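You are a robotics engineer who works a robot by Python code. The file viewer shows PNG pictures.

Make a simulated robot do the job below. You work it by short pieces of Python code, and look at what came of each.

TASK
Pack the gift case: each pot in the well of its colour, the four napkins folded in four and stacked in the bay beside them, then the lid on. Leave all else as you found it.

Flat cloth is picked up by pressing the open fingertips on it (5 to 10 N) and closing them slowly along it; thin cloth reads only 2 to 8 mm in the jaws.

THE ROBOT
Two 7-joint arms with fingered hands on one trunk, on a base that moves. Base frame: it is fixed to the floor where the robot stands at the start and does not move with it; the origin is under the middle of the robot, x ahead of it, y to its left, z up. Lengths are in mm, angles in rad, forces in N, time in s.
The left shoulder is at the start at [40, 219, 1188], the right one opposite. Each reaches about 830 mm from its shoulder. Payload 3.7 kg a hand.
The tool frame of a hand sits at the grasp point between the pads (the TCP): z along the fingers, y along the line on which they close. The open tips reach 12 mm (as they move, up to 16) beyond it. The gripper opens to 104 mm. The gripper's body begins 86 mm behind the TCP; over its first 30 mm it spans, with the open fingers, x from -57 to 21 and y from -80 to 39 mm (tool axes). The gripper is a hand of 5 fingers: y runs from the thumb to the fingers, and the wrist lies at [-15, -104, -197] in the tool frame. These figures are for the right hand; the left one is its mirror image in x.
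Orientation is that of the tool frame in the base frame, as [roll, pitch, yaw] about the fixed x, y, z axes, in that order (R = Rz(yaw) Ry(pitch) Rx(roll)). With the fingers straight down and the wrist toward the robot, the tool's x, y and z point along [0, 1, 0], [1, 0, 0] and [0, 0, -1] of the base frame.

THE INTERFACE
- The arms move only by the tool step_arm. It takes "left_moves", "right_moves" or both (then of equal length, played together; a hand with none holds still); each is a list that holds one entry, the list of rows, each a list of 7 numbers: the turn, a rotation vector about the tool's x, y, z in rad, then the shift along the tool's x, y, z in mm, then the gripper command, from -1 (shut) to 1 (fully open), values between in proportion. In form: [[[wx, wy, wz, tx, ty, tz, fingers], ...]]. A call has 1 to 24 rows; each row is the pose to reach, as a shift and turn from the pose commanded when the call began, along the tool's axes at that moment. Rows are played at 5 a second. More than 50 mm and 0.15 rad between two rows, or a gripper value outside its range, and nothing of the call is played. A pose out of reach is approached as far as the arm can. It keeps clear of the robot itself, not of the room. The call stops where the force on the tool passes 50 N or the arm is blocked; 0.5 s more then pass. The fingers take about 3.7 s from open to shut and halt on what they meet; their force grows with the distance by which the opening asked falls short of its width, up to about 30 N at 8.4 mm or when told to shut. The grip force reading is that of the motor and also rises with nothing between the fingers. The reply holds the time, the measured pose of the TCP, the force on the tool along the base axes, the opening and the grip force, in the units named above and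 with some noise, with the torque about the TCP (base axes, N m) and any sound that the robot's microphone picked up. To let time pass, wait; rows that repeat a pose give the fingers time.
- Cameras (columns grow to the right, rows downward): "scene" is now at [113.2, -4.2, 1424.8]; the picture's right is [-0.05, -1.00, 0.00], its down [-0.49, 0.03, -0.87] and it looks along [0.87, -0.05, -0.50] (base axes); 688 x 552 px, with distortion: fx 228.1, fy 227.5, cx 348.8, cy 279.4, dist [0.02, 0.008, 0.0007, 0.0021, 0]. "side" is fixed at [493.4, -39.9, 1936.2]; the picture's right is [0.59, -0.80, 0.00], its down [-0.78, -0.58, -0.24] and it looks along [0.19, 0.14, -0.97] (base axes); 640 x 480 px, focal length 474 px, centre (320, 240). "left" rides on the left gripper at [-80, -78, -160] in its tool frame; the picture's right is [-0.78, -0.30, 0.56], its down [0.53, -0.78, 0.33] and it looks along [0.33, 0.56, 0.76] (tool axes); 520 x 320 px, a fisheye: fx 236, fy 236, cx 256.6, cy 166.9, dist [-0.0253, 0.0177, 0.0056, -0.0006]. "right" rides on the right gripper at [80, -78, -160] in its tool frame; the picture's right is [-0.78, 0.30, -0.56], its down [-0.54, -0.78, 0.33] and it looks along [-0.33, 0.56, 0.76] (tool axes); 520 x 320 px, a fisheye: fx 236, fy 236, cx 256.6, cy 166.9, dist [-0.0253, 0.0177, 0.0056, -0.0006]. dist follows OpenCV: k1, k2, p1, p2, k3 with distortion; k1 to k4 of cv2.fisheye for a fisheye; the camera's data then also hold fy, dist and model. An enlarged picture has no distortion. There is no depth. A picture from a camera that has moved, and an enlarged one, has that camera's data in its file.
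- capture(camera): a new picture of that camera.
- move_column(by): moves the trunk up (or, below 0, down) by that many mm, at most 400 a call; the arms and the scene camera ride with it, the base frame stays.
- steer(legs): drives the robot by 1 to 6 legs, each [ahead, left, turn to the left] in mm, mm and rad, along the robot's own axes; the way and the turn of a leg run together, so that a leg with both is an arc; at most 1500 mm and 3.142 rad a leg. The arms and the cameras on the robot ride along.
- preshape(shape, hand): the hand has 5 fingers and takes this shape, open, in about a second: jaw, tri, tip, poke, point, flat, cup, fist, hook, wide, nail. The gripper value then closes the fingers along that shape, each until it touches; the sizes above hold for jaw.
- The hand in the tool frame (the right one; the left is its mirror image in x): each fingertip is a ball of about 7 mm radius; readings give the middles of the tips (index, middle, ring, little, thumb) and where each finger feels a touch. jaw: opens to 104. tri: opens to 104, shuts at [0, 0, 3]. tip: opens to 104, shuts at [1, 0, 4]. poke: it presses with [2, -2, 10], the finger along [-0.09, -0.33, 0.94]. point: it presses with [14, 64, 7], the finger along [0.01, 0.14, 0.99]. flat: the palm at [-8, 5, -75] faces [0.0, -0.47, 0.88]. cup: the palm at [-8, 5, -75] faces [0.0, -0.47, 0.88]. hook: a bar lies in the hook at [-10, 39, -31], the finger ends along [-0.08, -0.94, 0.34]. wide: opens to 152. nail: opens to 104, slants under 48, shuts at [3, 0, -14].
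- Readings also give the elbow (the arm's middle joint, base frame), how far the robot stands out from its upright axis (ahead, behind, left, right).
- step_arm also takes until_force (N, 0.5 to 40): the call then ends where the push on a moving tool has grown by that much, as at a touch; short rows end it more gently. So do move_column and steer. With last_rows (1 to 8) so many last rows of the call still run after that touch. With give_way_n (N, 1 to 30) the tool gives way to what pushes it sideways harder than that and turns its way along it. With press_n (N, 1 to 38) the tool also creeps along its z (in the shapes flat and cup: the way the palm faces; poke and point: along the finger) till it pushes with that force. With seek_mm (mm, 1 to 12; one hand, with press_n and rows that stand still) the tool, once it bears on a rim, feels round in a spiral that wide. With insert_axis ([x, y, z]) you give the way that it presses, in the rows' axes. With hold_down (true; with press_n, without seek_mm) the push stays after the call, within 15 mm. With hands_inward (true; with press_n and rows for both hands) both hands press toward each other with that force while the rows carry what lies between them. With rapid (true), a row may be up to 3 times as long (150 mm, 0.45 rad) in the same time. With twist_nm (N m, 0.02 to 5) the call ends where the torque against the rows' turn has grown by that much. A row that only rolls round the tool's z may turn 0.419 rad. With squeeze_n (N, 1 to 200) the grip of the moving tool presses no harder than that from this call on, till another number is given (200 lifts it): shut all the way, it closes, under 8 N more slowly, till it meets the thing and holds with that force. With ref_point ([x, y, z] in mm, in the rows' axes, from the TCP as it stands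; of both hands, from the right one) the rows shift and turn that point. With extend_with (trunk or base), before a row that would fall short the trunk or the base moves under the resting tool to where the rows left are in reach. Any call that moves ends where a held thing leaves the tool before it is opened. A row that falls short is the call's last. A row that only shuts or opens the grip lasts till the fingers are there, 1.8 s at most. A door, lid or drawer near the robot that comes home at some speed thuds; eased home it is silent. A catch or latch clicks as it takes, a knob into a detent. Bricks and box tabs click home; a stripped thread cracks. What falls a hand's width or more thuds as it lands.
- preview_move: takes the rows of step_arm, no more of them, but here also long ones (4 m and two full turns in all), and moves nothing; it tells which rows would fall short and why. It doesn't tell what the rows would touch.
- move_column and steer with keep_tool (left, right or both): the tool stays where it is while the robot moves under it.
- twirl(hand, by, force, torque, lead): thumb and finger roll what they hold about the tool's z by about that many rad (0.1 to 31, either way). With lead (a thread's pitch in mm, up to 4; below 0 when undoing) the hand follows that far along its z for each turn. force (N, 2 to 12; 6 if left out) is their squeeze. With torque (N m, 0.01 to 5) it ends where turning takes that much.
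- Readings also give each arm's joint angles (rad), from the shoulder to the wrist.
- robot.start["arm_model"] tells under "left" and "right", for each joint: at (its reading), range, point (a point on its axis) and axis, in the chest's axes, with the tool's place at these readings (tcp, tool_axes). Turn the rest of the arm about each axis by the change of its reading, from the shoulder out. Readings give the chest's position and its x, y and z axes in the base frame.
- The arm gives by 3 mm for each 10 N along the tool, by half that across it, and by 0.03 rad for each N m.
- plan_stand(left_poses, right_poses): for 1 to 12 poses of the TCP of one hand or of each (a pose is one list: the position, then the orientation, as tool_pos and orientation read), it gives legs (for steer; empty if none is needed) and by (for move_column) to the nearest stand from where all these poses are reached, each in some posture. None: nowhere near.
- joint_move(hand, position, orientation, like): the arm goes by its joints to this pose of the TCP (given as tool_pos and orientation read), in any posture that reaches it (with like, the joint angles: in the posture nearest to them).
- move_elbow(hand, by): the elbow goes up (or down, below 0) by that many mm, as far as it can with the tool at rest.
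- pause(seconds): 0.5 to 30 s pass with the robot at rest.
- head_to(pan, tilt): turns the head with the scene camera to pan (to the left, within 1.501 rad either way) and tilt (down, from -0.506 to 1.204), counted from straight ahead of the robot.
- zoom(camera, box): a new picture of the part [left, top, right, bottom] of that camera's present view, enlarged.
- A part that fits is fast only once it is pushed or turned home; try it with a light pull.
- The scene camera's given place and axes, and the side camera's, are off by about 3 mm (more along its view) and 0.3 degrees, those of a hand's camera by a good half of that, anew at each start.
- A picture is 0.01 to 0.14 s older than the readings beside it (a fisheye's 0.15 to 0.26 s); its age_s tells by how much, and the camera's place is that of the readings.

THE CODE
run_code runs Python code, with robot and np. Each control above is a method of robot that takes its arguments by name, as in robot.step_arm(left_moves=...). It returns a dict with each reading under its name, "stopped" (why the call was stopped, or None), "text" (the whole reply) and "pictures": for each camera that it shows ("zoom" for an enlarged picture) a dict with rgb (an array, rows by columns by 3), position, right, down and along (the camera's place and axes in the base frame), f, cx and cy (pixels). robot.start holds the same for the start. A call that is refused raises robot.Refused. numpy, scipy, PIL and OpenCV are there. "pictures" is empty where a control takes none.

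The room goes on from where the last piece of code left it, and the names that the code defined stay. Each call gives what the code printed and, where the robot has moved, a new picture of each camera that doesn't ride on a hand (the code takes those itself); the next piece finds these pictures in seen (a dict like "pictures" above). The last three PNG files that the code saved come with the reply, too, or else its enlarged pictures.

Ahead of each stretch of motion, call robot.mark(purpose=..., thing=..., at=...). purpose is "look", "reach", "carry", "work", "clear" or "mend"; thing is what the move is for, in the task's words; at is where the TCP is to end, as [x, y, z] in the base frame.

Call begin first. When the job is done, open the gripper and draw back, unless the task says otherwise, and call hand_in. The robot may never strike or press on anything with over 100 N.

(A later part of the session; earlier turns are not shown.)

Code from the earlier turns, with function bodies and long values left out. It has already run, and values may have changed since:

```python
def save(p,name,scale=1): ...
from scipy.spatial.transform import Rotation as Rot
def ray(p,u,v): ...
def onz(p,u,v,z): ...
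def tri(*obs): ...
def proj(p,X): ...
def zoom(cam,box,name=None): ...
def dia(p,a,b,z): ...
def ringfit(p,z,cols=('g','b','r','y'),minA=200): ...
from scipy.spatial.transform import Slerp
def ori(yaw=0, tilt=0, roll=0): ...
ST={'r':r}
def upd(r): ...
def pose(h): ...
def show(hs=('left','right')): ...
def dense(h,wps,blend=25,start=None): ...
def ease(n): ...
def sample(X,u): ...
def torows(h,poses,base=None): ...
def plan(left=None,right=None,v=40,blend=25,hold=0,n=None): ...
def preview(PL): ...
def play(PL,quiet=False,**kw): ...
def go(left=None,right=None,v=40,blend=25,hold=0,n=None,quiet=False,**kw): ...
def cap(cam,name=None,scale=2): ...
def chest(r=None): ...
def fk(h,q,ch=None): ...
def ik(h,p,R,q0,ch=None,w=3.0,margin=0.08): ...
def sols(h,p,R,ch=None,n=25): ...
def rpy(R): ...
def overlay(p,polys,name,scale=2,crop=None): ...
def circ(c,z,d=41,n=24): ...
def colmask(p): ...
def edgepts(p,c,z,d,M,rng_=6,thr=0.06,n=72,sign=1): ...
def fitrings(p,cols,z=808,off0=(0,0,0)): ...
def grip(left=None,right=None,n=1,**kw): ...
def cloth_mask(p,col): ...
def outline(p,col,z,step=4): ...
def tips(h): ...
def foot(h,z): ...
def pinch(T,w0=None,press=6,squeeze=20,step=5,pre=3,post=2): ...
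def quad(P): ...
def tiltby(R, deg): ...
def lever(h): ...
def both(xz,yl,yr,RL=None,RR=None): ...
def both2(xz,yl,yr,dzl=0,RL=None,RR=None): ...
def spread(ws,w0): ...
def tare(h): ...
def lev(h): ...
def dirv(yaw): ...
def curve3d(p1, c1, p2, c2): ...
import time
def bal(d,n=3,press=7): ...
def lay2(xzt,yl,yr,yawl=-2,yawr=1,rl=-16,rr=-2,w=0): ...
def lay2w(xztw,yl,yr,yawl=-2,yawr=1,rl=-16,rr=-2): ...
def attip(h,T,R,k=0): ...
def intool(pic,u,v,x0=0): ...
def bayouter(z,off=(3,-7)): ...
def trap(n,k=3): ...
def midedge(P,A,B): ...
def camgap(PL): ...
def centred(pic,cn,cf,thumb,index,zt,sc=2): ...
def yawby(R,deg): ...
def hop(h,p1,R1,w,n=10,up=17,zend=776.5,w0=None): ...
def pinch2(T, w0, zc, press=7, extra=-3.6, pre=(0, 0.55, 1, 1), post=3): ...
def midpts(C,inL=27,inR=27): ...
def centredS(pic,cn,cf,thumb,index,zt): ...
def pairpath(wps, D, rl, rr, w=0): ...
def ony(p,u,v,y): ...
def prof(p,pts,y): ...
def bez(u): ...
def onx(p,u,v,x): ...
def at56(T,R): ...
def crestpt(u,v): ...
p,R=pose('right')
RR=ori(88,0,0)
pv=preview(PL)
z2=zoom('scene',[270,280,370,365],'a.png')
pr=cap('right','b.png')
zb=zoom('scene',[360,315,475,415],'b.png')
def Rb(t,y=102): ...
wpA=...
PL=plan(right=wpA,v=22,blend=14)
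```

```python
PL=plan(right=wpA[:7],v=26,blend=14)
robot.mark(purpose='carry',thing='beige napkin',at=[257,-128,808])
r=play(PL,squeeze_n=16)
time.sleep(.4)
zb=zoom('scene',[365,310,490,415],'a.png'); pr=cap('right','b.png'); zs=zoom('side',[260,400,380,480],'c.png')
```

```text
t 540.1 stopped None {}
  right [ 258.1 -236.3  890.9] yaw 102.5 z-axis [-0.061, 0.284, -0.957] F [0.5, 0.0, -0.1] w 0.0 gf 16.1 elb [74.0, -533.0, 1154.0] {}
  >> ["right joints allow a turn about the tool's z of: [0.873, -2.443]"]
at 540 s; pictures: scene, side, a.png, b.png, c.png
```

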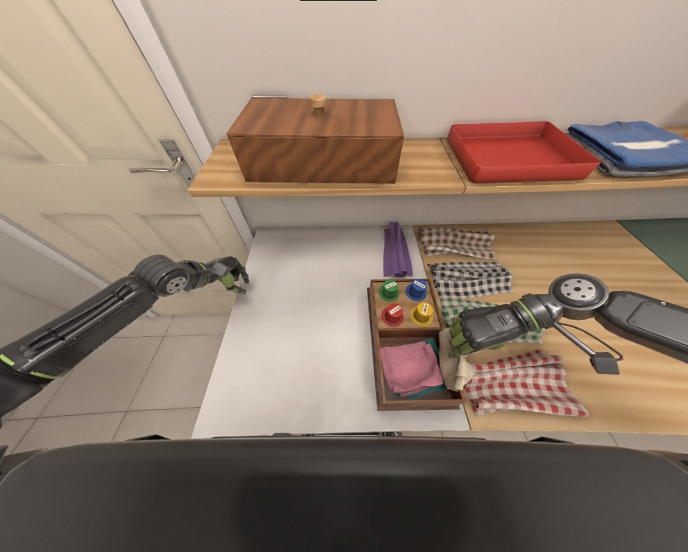

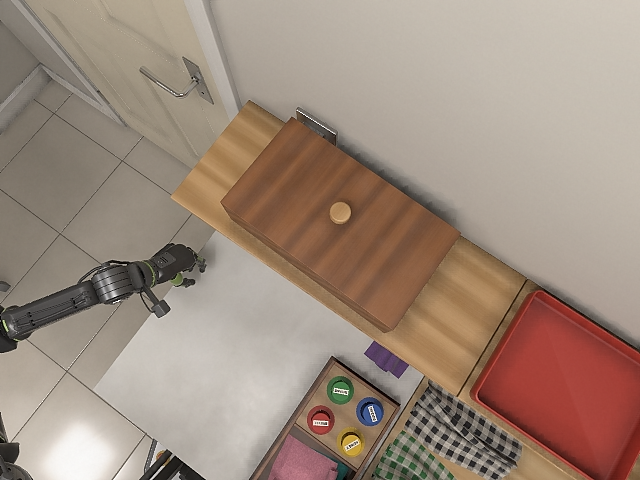

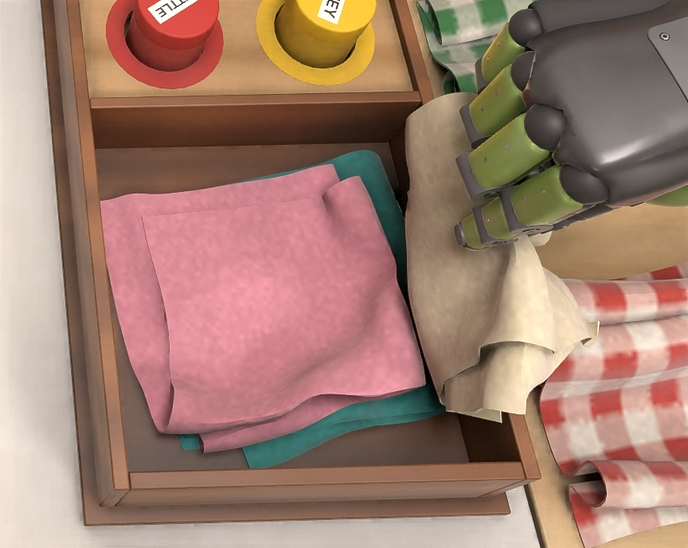

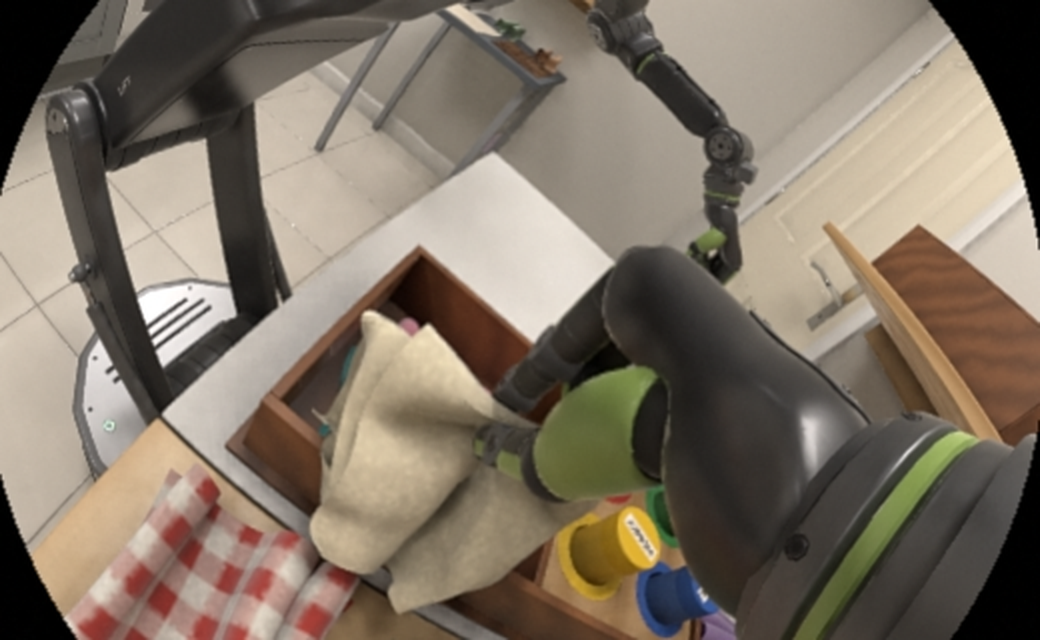

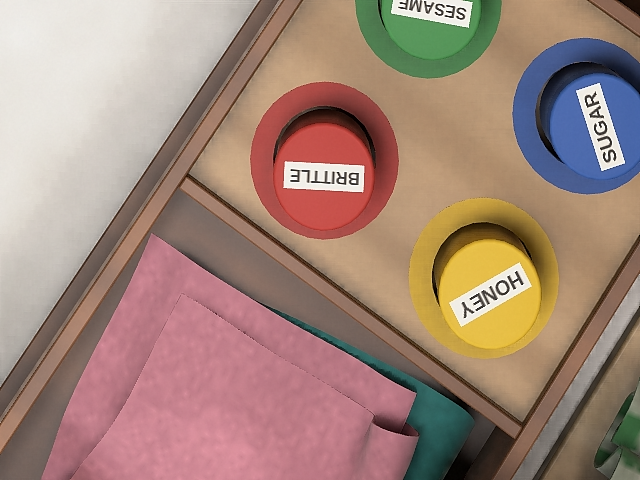

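```python
wp=[([256,-205,870],Rb(15,100),0),([255,-178,845],Rb(14,99),0),([255,-152,824],Rb(13,98),0),([255,-128,809],Rb(12,98),0)]
PL=plan(right=wp,v=15,blend=14); print(len(PL['right']))
r=play(PL,squeeze_n=16)
time.sleep(.4)
zb=zoom('scene',[360,315,475,415],'a.png'); pr=cap('right','b.png'); zs=zoom('side',[245,400,365,480],'c.png')
```

```text
11
t 542.5 stopped None {}
  right [ 255.2 -127.7  809. ] yaw 98.0 z-axis [-0.027, 0.206, -0.978] F [0.6, -0.1, -0.6] w 0.0 gf 16.6 elb [129.1, -499.1, 1066.1] {}
  >> ["right joints allow a turn about the tool's z of: [1.396, -3.84]"]
at 543 s; pictures: scene, side, a.png, b.png, c.png
```

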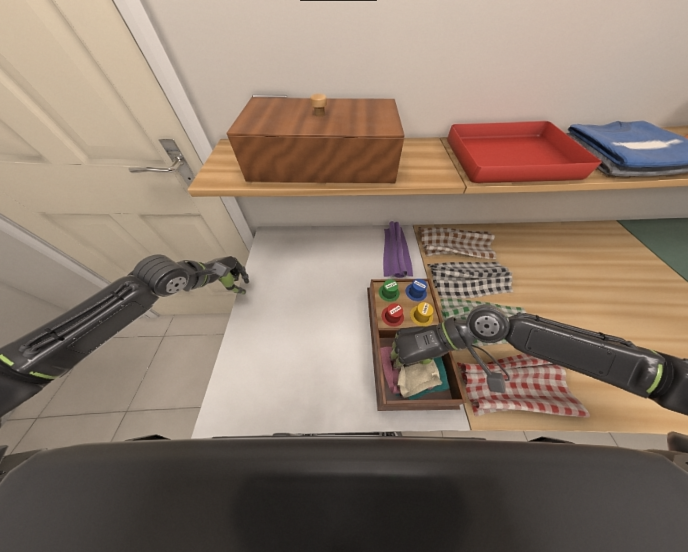

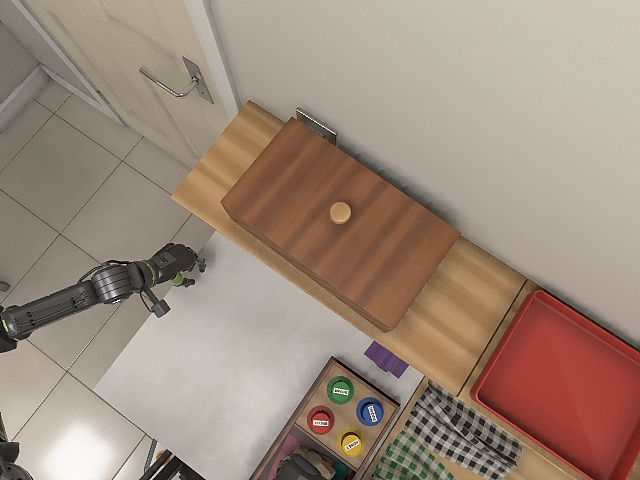

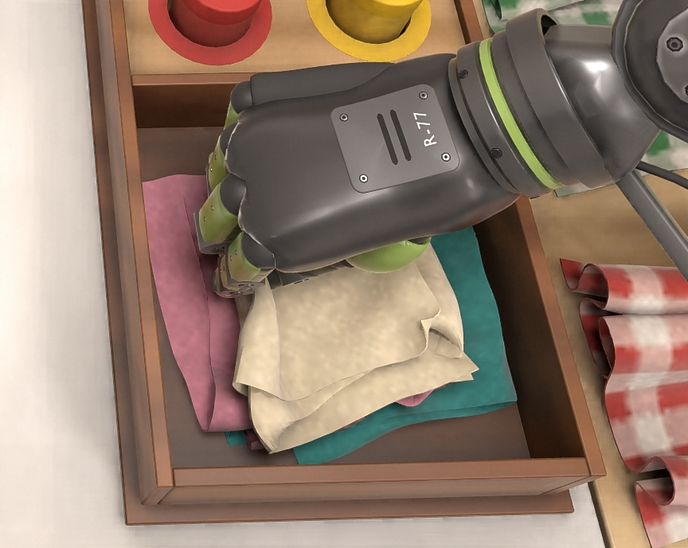

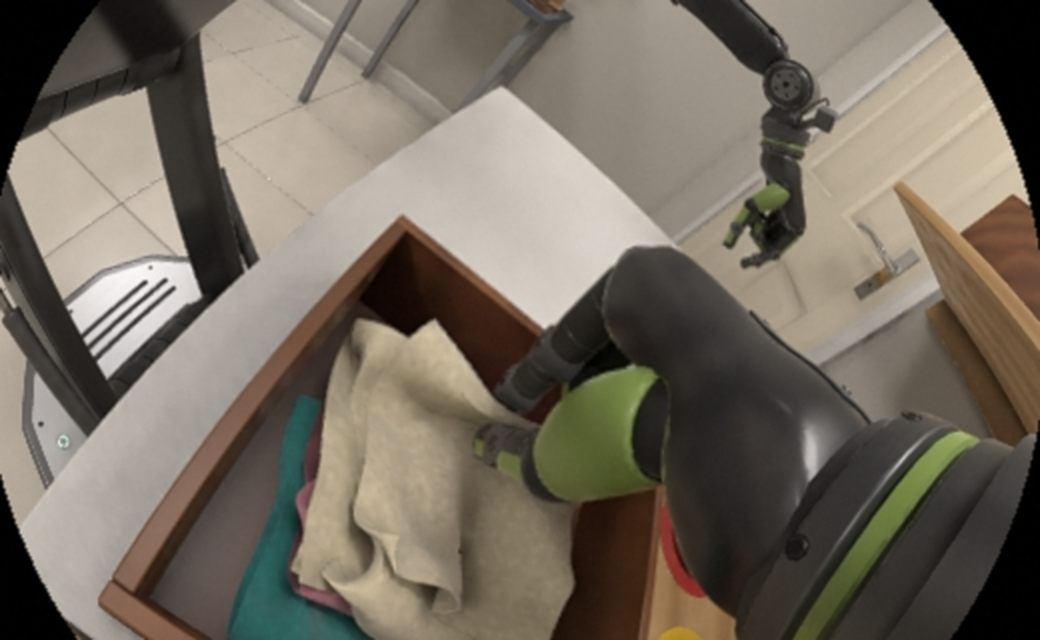

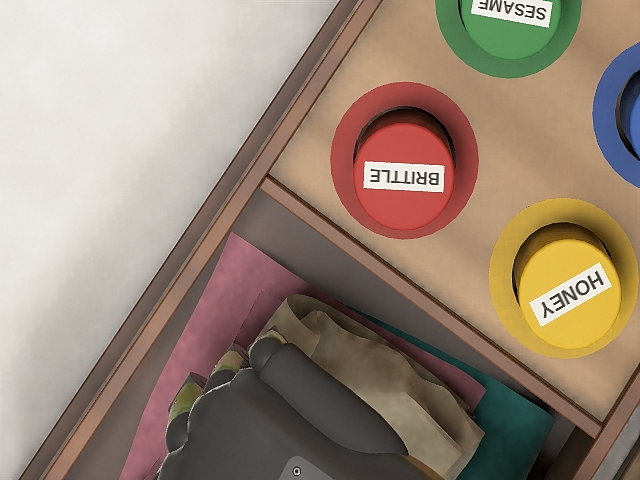

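```python
p,R=pose('right')
rows=[([255,-128,807],Rb(11,98),6),([255,-127,806],Rb(10,98),13),([255,-124,806],Rb(9,98),15),([255,-119,807],Rb(8,98),15),([255,-114,810],Rb(8,98),15),([255,-110,817],Rb(8,98),15),([256,-108,830],Rb(8,97),15),([259,-106,850],Rb(8,93),15),([266,-103,873],Rb(8,86),15),([278,-98,892],Rb(8,78),15),([288,-93,902],Rb(8,72),15)]
PL={'right':[(np.array(a,float),b,c) for a,b,c in rows]}
robot.mark(purpose='clear',thing='beige napkin',at=[288,-93,902])
r=play(PL)
time.sleep(.4)
zb=zoom('scene',[360,315,475,415],'a.png'); pr=cap('right','b.png'); zs=zoom('side',[245,400,365,480],'c.png')
```

```text
t 545.9 stopped None {}
  right [287.8 -92.9 901.3] yaw 71.7 z-axis [0.04, 0.129, -0.991] F [-0.2, 0.3, -0.4] w 15.1 gf 0.0 elb [150.1, -494.0, 1072.1] {}
  >> ["right joints allow a turn about the tool's z of: [0.175, -4.363]"]
at 546 s; pictures: scene, side, a.png, b.png, c.png
```

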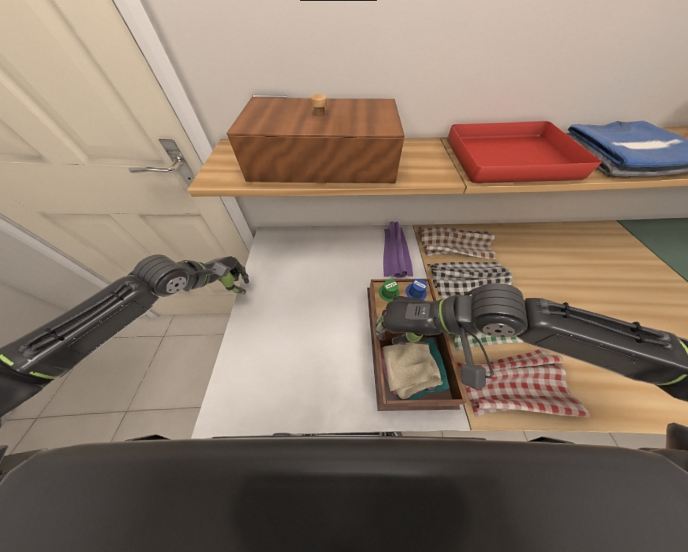

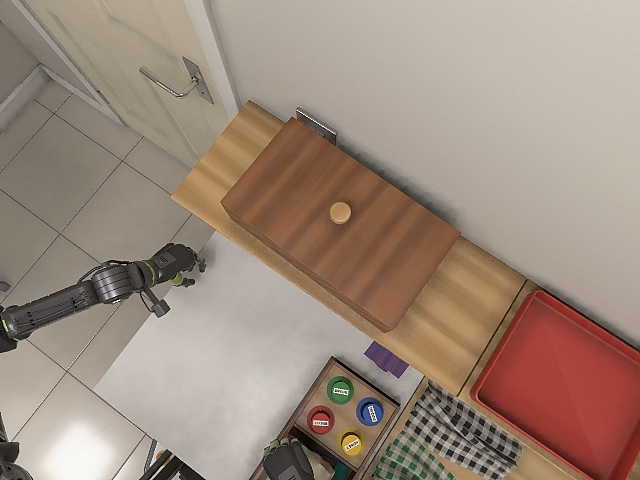

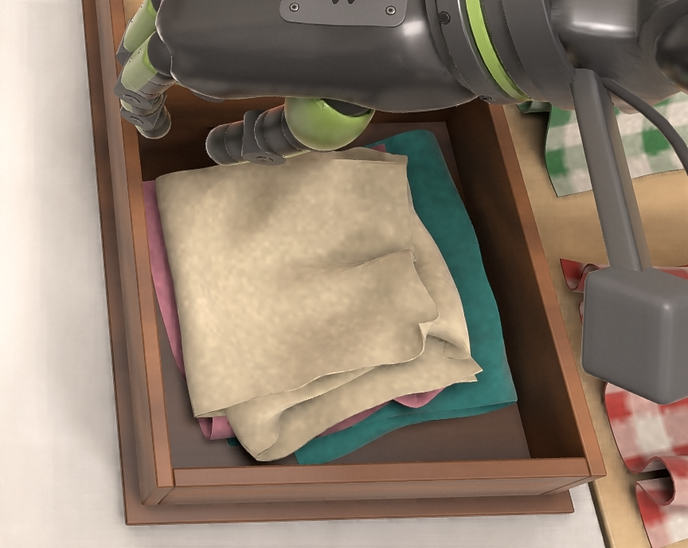

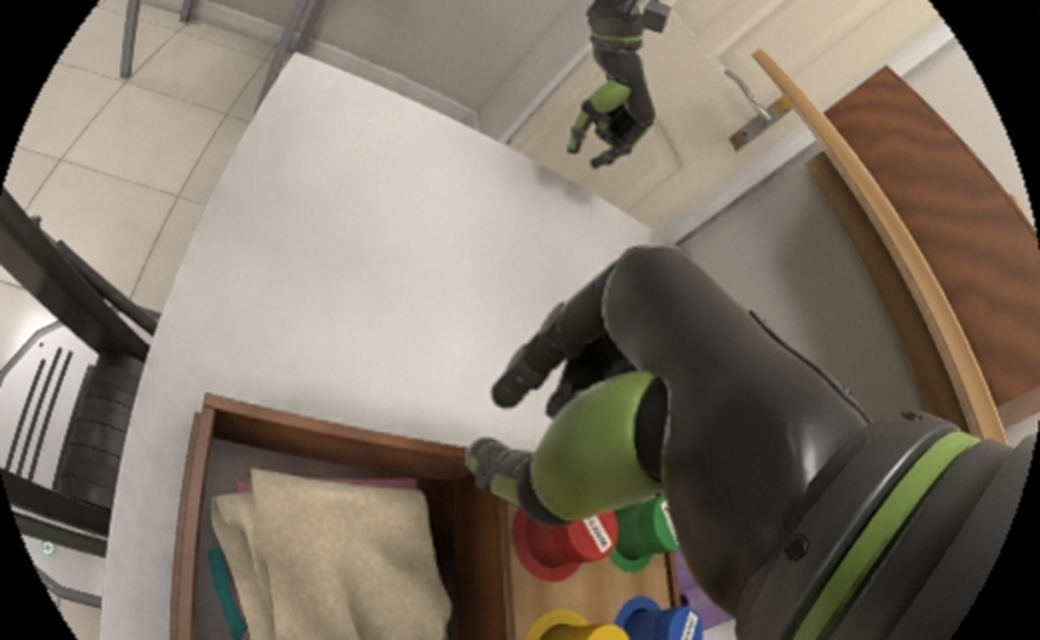

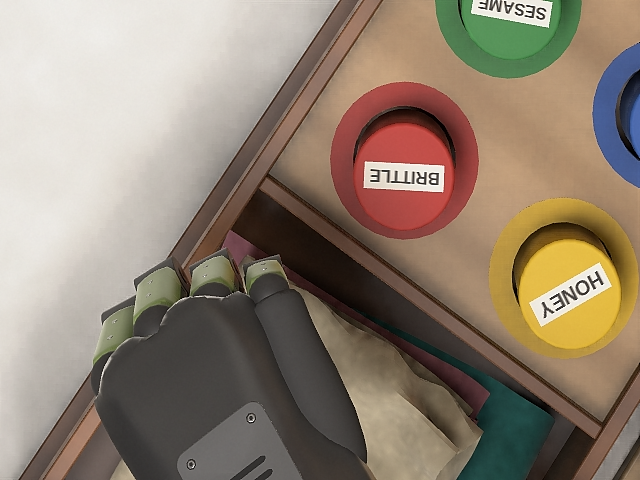

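```python
za=zoom('scene',[405,350,455,398],'a.png'); zc=zoom('scene',[380,365,425,400],'b.png'); zr=zoom('right',[95,225,235,320],'c.png')
```

```text
at 546 s; pictures: a.png, b.png, c.png
```

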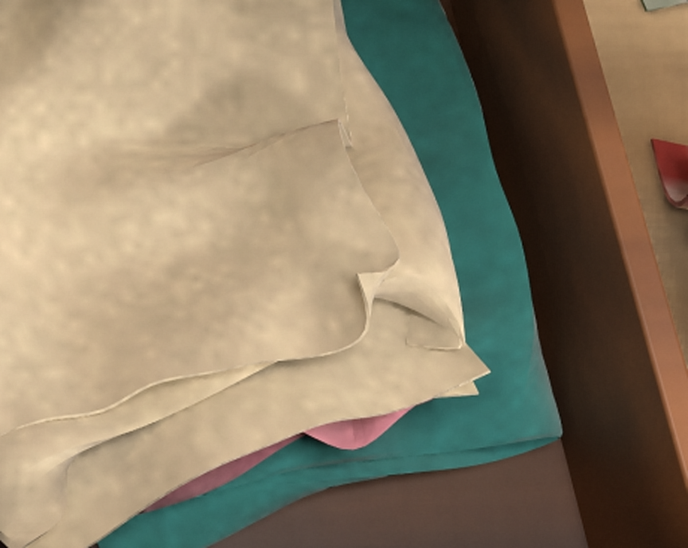

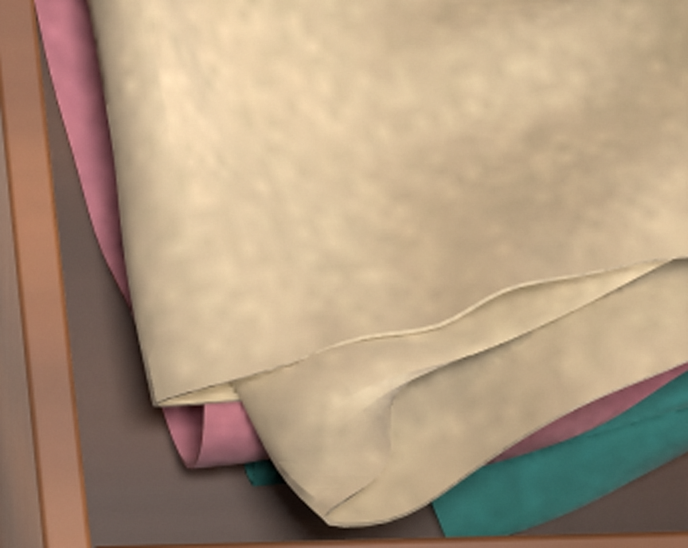

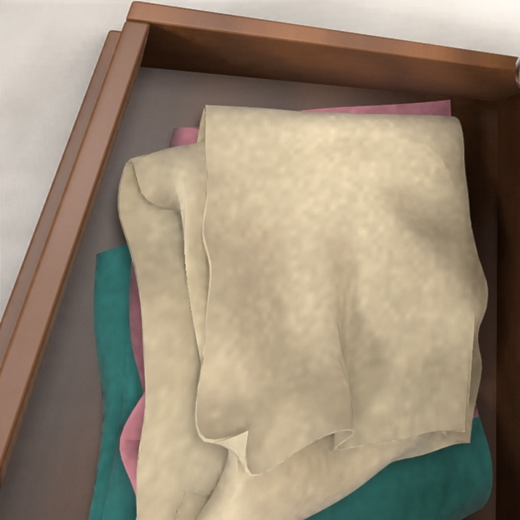

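```python
za=zoom('scene',[365,212,435,288],'a.png'); zs=zoom('side',[355,325,420,390],'b.png'); zl=zoom('left',[380,0,520,100],'c.png')
```

```text
at 546 s; pictures: a.png, b.png, c.png
```

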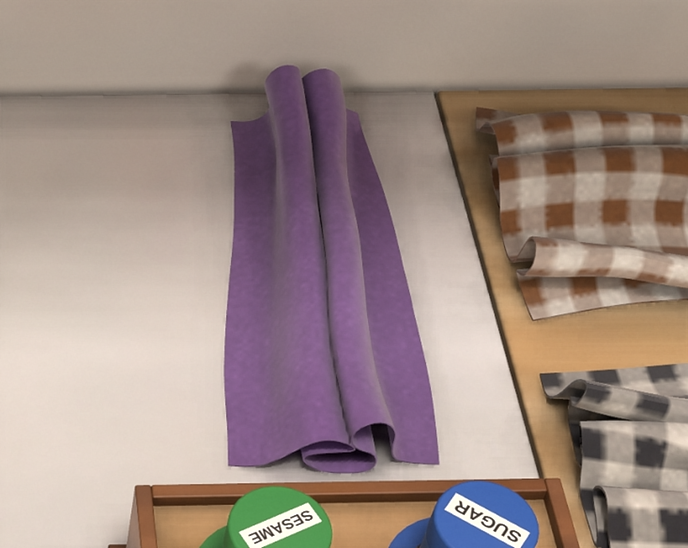

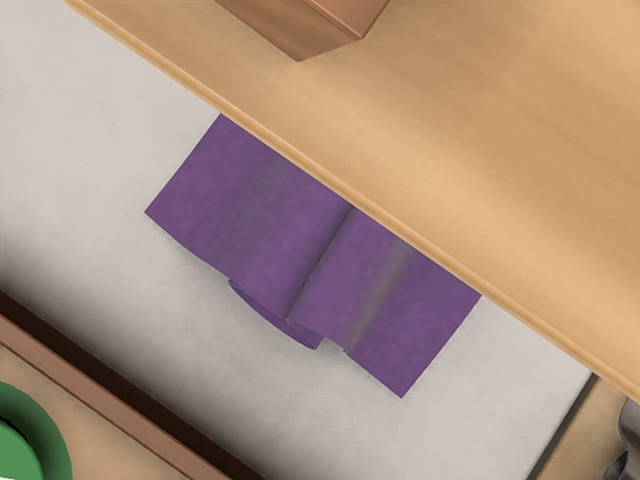

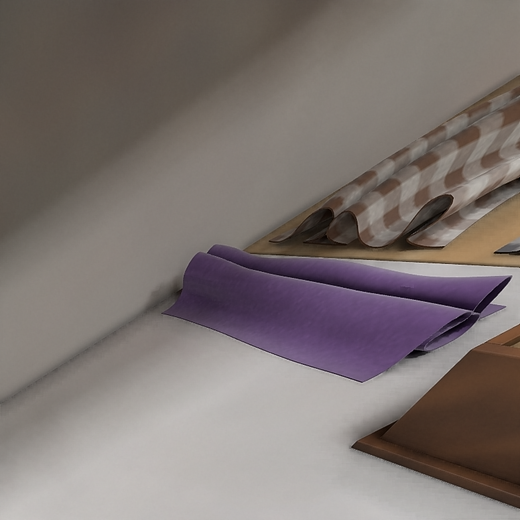

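```python
for n,(u,v) in dict(NL=(229,465),l1=(225,360),l2=(231,270),l3=(234,200),FL=(231,122),NR=(438,464),FR=(357,112),foot1=(262,270),foot2=(268,200)).items(): print(n,onz(za,u,v,756.5).round(1))
print('side NL',onz(zs,145,212,756.5),'NR',onz(zs,402,398,756.5))
print('left NL',onz(zl,362,381,760),'FL',onz(zl,162,313,760),'mid',onz(zl,250,345,760))
th=np.array([0.4,-22.8,3.1])
def atth(T,R): return np.array(T,float)-R@th
pinP=np.array([676,-141,0.])
path=[((676,-141),0,11,-4),((676,-40),10,13,-2),((672,40),20,16,0),((635,130),30,17,2),((590,200),37,17,3),((545,250),41,16,3)]
PE={'right':[(atth([x,y,768.5],ori(a,b,c)),ori(a,b,c),30) for (x,y),a,b,c in path]}
print(preview(PE))
```

```text
NL [ 560.  -119.3  756.5]
l1 [ 625.3 -123.1  756.5]
l2 [ 686.6 -131.5  756.5]
l3 [ 738.1 -137.7  756.5]
FL [ 799.8 -141.5  756.5]
NR [ 560.8 -219.4  756.5]
FR [ 808.2 -213.6  756.5]
foot1 [ 686.7 -147.7  756.5]
foot2 [ 738.1 -156.1  756.5]
side NL [ 561.14 -121.85  756.5 ] NR [ 562.69 -222.62  756.5 ]
left NL [ 562.23 -109.98  760.  ] FL [ 792.9  -127.09  760.  ] mid [ 664.19 -115.37  760.  ]
right hand would fall short: row 5, 6 (row 5: the arm would meet the robot's body; short by 21.0 mm and 0.035 rad; the last pose is in reach with the trunk moved by -150.0 mm; with extend_with the robot looks for a place from which the rows are in reach)
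right fingertips at the last pose, as now bent (base frame): [[572.0, 274.0, 779.0], [555.0, 245.0, 824.0], [563.0, 229.0, 829.0], [569.0, 219.0, 835.0], [550.0, 255.0, 772.0]]
at 546 s; pictures: scene, side
```

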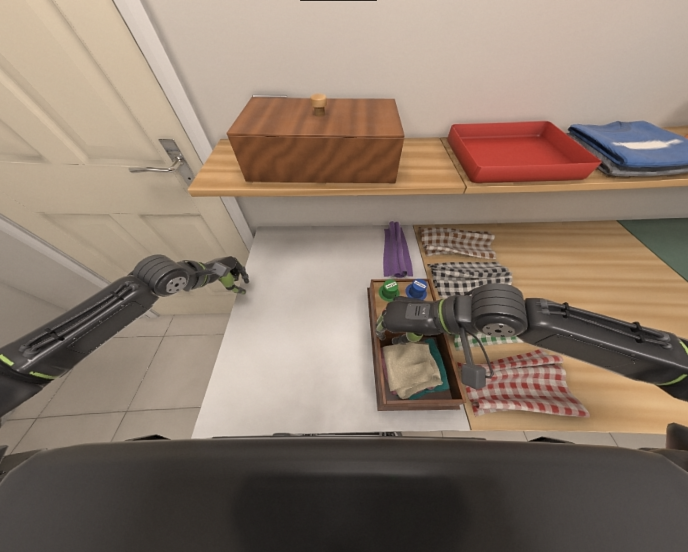

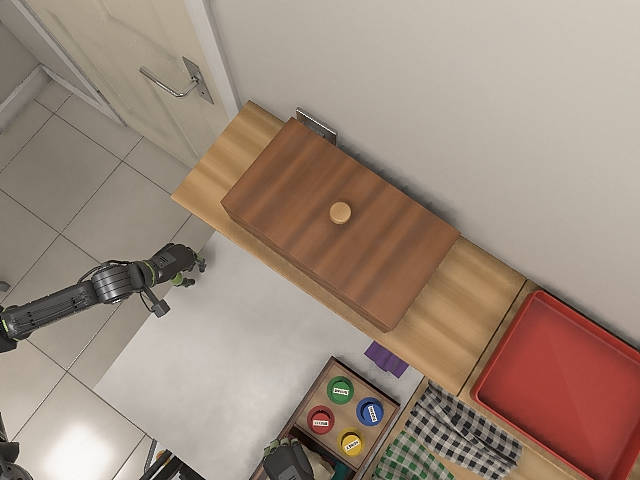

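```python
thL=np.array([-0.4,-22.8,3.1])
def atthL(T,R): return np.array(T,float)-R@thL
path=[((674,48),-14,17,-6),((668,120),-8,17,-8),((660,190),-3,16,-10),((652,255),0,15,-10)]
PE={'left':[(atthL([x,y,768.5],ori(a,b,c)),ori(a,b,c),30) for (x,y),a,b,c in path]}
print(preview(PE))
R0=ori(0,11,-4)
t0=atth([678,-146,777],R0)
PL=plan(right=[([400,-100,905],ori(42,8,0),20),([530,-122,892],ori(14,10,-2),28),([625,-138,838],R0,30),(t0+[-6,0,20],R0,30),(t0,R0,30)],v=38,blend=25)
print(len(PL['right']),preview(PL))
for p,R,w in PL['right']:
    wr=p+R@[-15,-104,-197]; print(p.round(0),wr.round(0))
```

```text
every row is in reach
left fingertips at the last pose, as now bent (base frame): [[692.0, 254.0, 779.0], [659.0, 273.0, 820.0], [654.0, 290.0, 824.0], [651.0, 302.0, 828.0], [657.0, 256.0, 770.0]]
16 every row is in reach
right fingertips at the last pose, as now bent (base frame): [[715.0, -145.0, 784.0], [688.0, -149.0, 832.0], [683.0, -166.0, 840.0], [681.0, -176.0, 847.0], [686.0, -145.0, 780.0]]
[297. -93. 902.] [ 265. -220. 1083.]
[316. -95. 902.] [ 274. -218. 1083.]
[343. -96. 903.] [ 285. -214. 1084.]
[369. -98. 904.] [ 297. -208. 1085.]
[ 395. -100.  905.] [ 310. -200. 1085.]
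[ 425. -104.  902.] [ 328. -193. 1083.]
[ 457. -110.  899.] [ 347. -186. 1078.]
[ 488. -115.  896.] [ 368. -177. 1074.]
[ 520. -120.  893.] [ 391. -167. 1070.]
[ 551. -125.  880.] [ 417. -158. 1056.]
[ 582. -131.  863.] [ 445. -150. 1038.]
[ 613. -136.  845.] [ 474. -142. 1019.]
[ 645. -140.  828.] [ 505. -142. 1002.]
[ 677. -144.  813.] [ 537. -145.  987.]
[ 696. -146.  796.] [ 556. -147.  970.]
[ 700. -146.  784.] [ 560. -147.  959.]
at 546 s; pictures: scene, side
```

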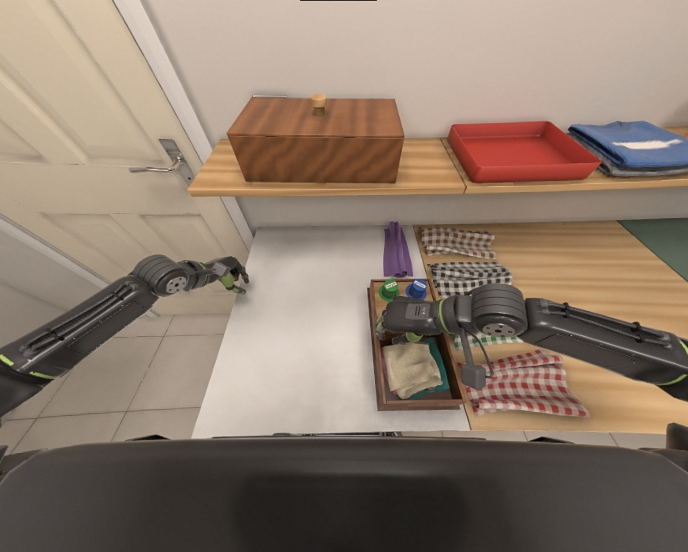

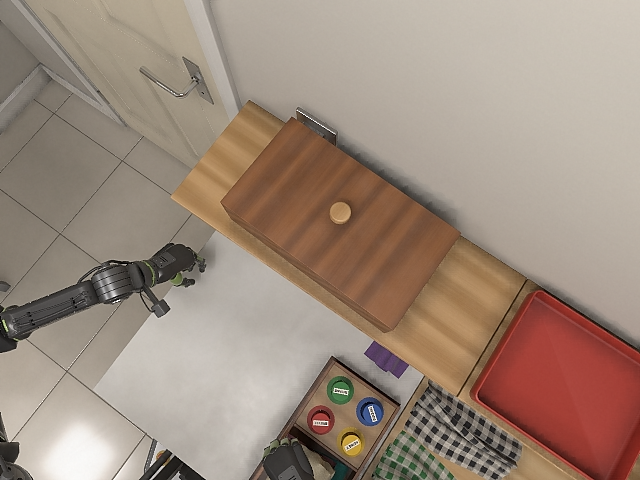

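```python
t0=atth([678,-142,779],R0)
PL=plan(right=[([400,-100,905],ori(42,8,0),20),([530,-120,892],ori(14,10,-2),28),([622,-134,838],R0,30),(t0+[-6,0,18],R0,30),(t0,R0,30)],v=38,blend=25)
robot.mark(purpose='reach',thing='purple napkin',at=t0.tolist())
r=play(PL); tare('right')
time.sleep(.3)
pr=cap('right','a.png'); zr=zoom('right',[170,140,330,300],'b.png'); zl=zoom('left',[380,0,520,100],'c.png'); print(tips('right')[[0,4]])
```

```text
t 550.2 stopped None {}
  right [ 700.1 -140.2  787. ] yaw 0.3 z-axis [0.191, -0.072, -0.979] F [-1.3, 0.6, -0.8] w 28.7 gf 0.1 elb [298.0, -271.0, 1012.2] {}
  >> ["right joints allow a turn about the tool's z of: [0.873, -0.524]"]
[[ 722.78 -139.88  787.21]
 [ 679.14 -139.72  780.02]]
at 550 s; pictures: scene, side, a.png, b.png, c.png
```

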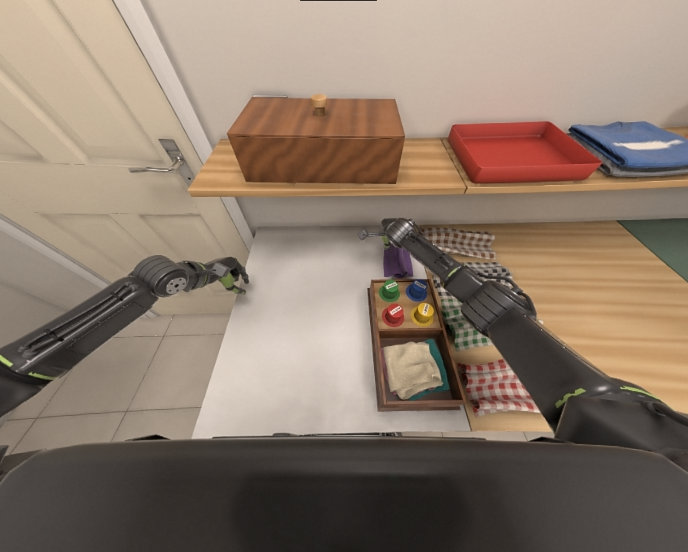

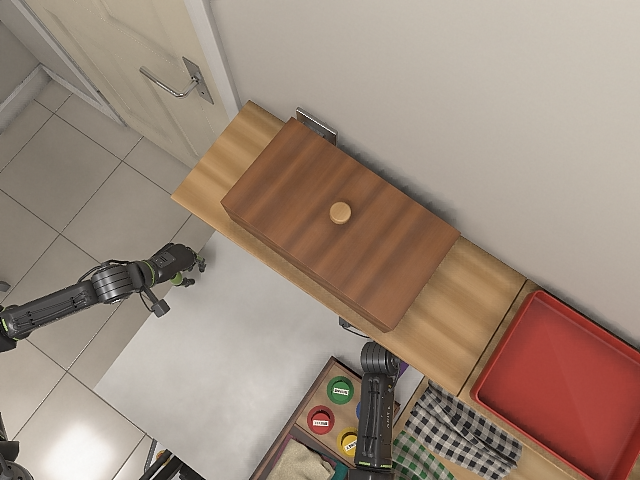

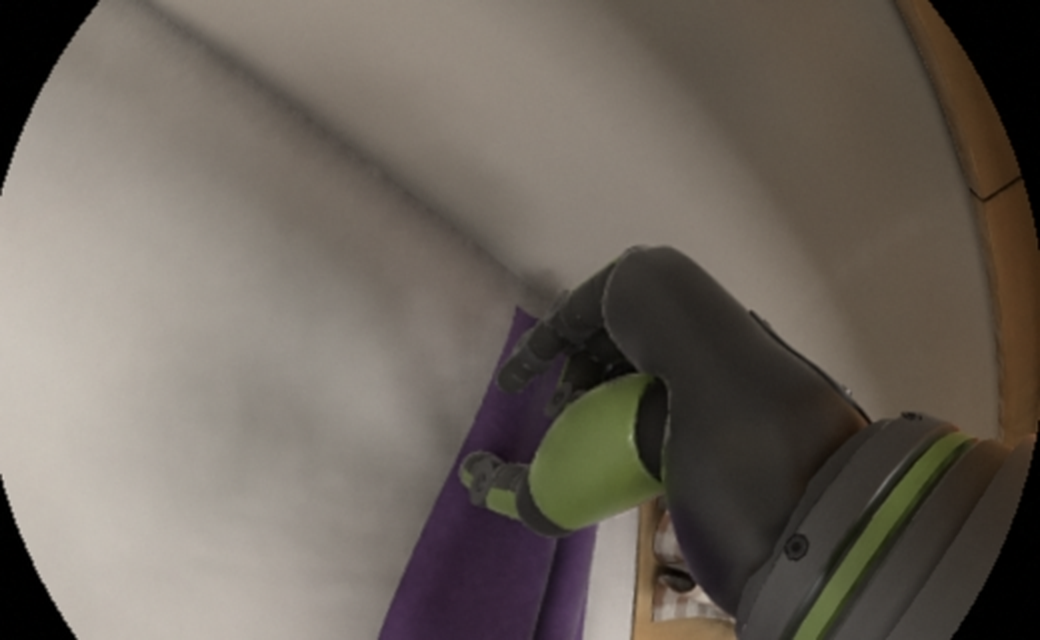

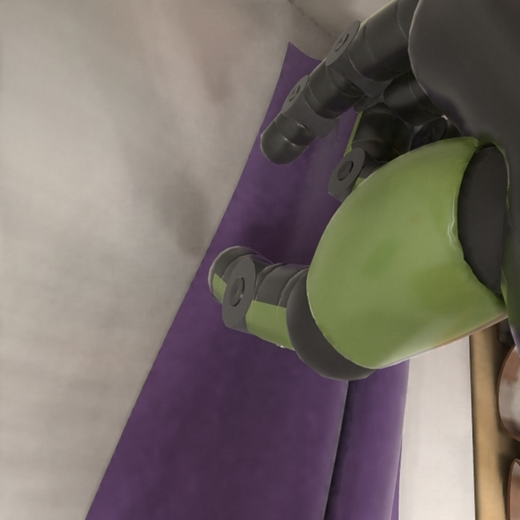

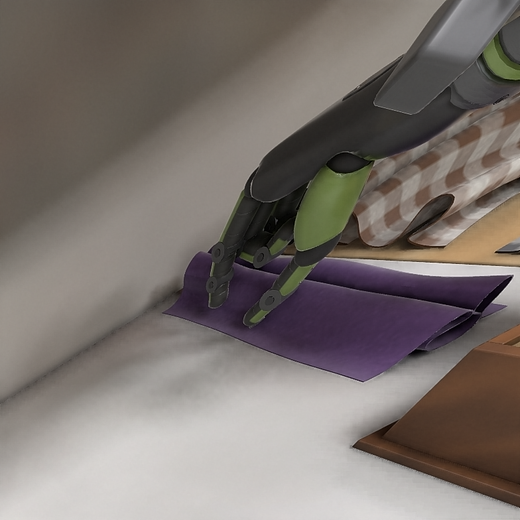

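```python
for u,v in [(289,42),(250,150),(205,255),(165,340),(130,415),(87,519)]: print(onz(zr,u,v,761.5).round(1))
```

```text
[ 796.8 -148.3  761.5]
[ 734.3 -144.   761.5]
[ 689.  -138.5  761.5]
[ 660.4 -134.   761.5]
[ 639.9 -130.9  761.5]
[ 617.  -128.6  761.5]
at 550 s; pictures: none, as the robot has not moved
```

```python
th=np.array(ST['r']['right_fingertips'][4]); p,R=pose('right')
rows=[(atth([678,y,z],R),R,30) for y,z in ((-143.5,775),(-145.5,770),(-145.5,767.2),(-145.5,767))]
S=Slerp([0,1],Rot.from_matrix([R,ori(18,14,0)]))
for u in trap(20):
    Ru=S(u).as_matrix(); rows.append((atth([678-5*u,-145.5+185*u,767],Ru),Ru,30))
PL={'right':rows}; pv=preview(PL); print(pv[:100])
if pv.startswith('every'):
    robot.mark(purpose='work',thing='purple napkin',at=rows[-1][0].tolist())
    r=play(PL,press_n=5)
time.sleep(.3)
za=zoom('scene',[315,205,435,300],'a.png'); pr=cap('right','b.png'); zl=cap('left','c.png'); print(tips('right')[[0,4]])
```

```text
every row is in reach
right fingertips at the last pose, as now bent (base frame): [[715.0, 52.0, 77
t 555.4 stopped None {}
  right [695.8  44.9 777. ] yaw 17.8 z-axis [0.227, 0.081, -0.97] F [-1.0, -0.8, 3.4] w 30.2 gf 0.0 elb [309.1, -144.0, 1039.0] {}
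  >> ["right joints allow a turn about the tool's z of: [0.349, 0.0]"]
[[717.19  52.32 778.4 ]
 [674.76  37.96 768.71]]
at 555 s; pictures: scene, side, a.png, b.png, c.png
```

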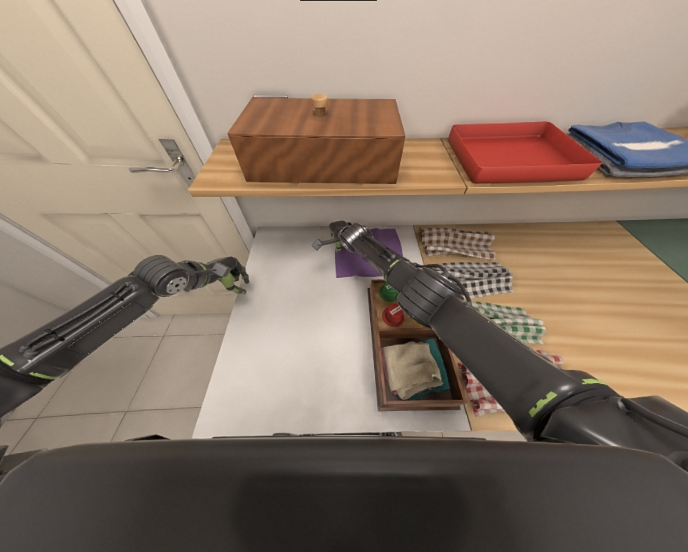

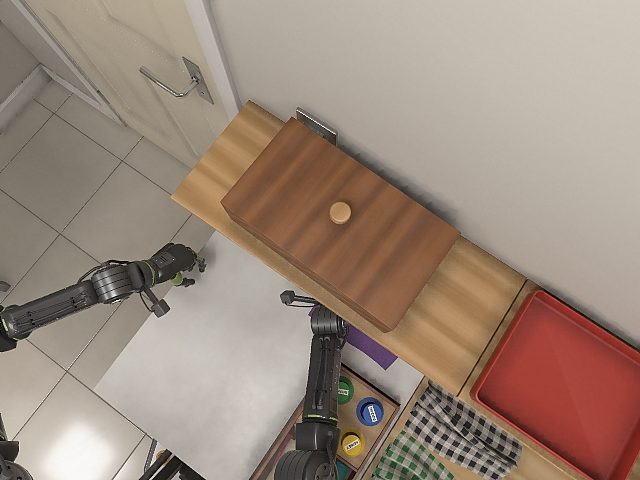

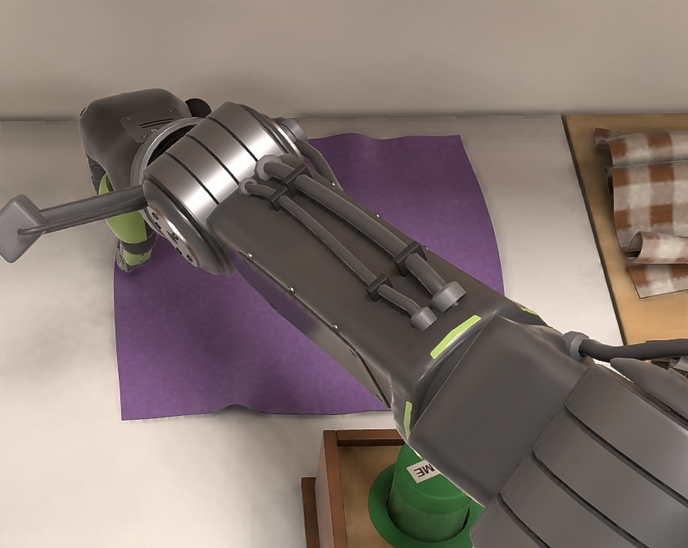

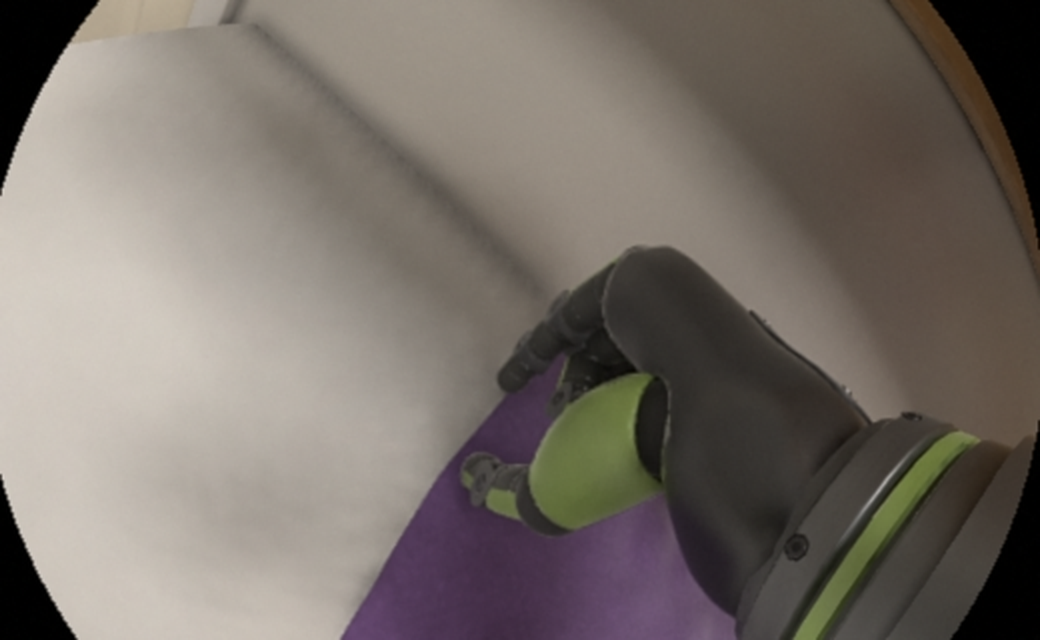

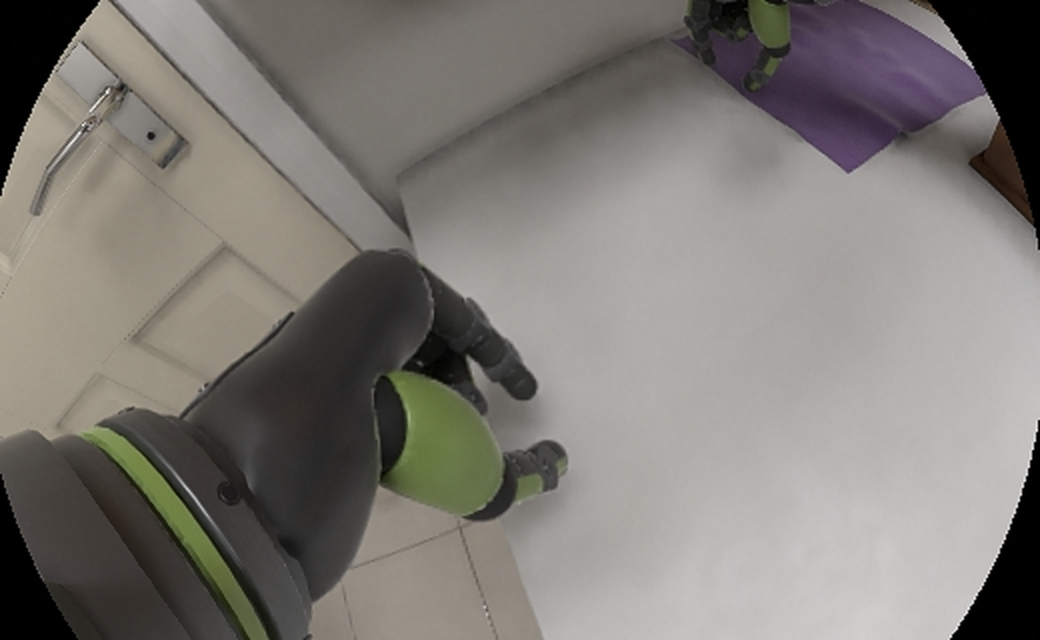

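```python
for n,(u,v) in dict(NL=(121,420),l1=(115,310),n=(300,415),FR=(460,135),r=(502,280)).items(): print(n,onz(za,u,v,756.5).round(1))
for n,(u,v) in dict(NL=(848,173),l=(757,108),FL=(668,40)).items(): print('left',n,onz(zl,u/2,v/2,760.5).round(1))
pl0,Rl=pose('left'); pr0,Rr=pose('right')
RL=ori(-14,16,-6); tl=atthL([674,47,778],RL)
RRw=ori(4,11,4)
n=14
Pr=plan(right=[(pr0+[-4,-4,20],Rr,30),([655,-50,822],RRw,30),([605,-140,835],RRw,30)],n=10,blend=18)['right']; Pr+= [Pr[-1]]*(n-10)
Pl=plan(left=[([590,215,822],ori(-6,10,-10),30),(tl+[-14,22,24],RL,30),(tl,RL,30)],n=n,blend=22)['left']
PL=dict(left=Pl,right=Pr); print(camgap(PL),preview(PL))
print(max(np.linalg.norm(a[0]-b[0]) for a,b in zip(Pl[1:],Pl[:-1])),max(np.linalg.norm(a[0]-b[0]) for a,b in zip(Pr[1:],Pr[:-1])))
```

```text
NL [554.7  46.1 756.5]
l1 [641.   52.8 756.5]
n [558.7 -60.9 756.5]
FR [ 804.4 -185.2  756.5]
r [ 667.2 -196.5  756.5]
left NL [555.2  50.2 760.5]
left l [651.1  62.1 760.5]
left FL [798.4  58.  760.5]
[254. 235. 218. 205. 195. 189. 183. 180. 175. 163. 144. 129. 126. 127.] every row is in reach
left fingertips at the last pose, as now bent (base frame): [[712.0, 37.0, 788.0], [683.0, 60.0, 830.0], [681.0, 77.0, 835.0], [682.0, 89.0, 840.0], [678.0, 46.0, 779.0]]
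right fingertips at the last pose, as now bent (base frame): [[625.0, -138.0, 833.0], [592.0, -153.0, 879.0], [588.0, -170.0, 884.0], [587.0, -182.0, 889.0], [581.0, -142.0, 825.0]]
29.86484855541253 27.5318799917763
at 555 s; pictures: scene, side
```

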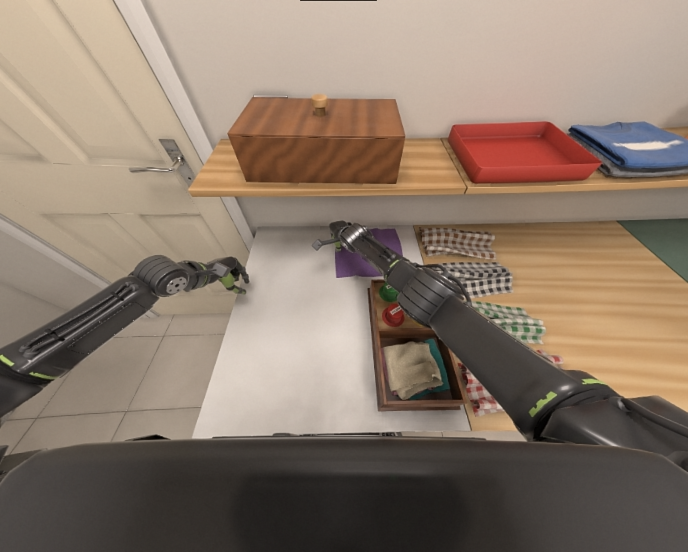

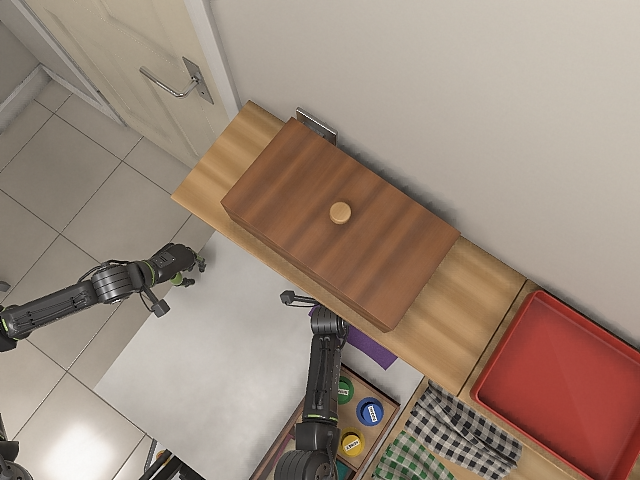

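```python
robot.mark(purpose='reach',thing='purple napkin',at=tl.tolist())
r=play(PL); tare('left')
time.sleep(.3); zl=cap('left','a.png')
E=outline(zl,'purple',761,2); E=E[(abs(E[:,0]-674)<25)]; print('edge near pin',E[:,1].max() if len(E) else None)
thL=np.array(ST['r']['left_fingertips'][4]); p,R=pose('left')
rows=[(atthL([673,46,z],R),R,30) for z in (773,768.5,766.8)]
S=Slerp([0,1],Rot.from_matrix([R,ori(-2,16,-10)]))
for u in trap(21):
    Ru=S(u).as_matrix(); rows.append((atthL([673-16*u,46+205*u,766.8],Ru),Ru,30))
PL={'left':rows}; pv=preview(PL); print(pv[:100])
if pv.startswith('every') and len(E) and 50<E[:,1].max()<75:
    robot.mark(purpose='carry',thing='purple napkin',at=rows[-1][0].tolist())
    r=play(PL,press_n=5)
time.sleep(.3)
za=zoom('scene',[255,205,375,300],'b.png'); pr=cap('right','c.png'); print(tips('left')[[0,4]])
```

```text
t 559.3 stopped None {}
  left [694.4  41.4 786.8] yaw -13.9 z-axis [0.24, -0.165, -0.956] F [-0.4, -0.1, 0.1] w 27.0 gf 0.1 elb [287.9, 237.1, 991.9] {}
  right [ 603.  -141.1  832.6] yaw 4.0 z-axis [0.19, 0.082, -0.978] F [-1.0, 0.7, -0.6] w 29.0 gf 0.0 elb [242.0, -372.9, 997.9] {}
  >> ["left joints allow a turn about the tool's z of: [0.175, -1.047]", "right joints allow a turn about the tool's z of: [2.269, -1.92]"]
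edge near pin 53.45810570319346
every row is in reach
left fingertips at the last pose, as now bent (base frame): [[701.0, 250.0, 77
t 564.5 stopped None {}
  left [682.1 248.  778.3] yaw -2.1 z-axis [0.275, -0.189, -0.943] F [-0.1, -1.7, 9.1] w 28.7 gf 0.1 elb [244.2, 355.2, 986.0] {}
  >> ["left joints allow a turn about the tool's z of: [0.0, -1.571]"]
[[703.87 246.4  780.72]
 [661.17 248.48 768.71]]
at 565 s; pictures: scene, side, a.png, b.png, c.png
```

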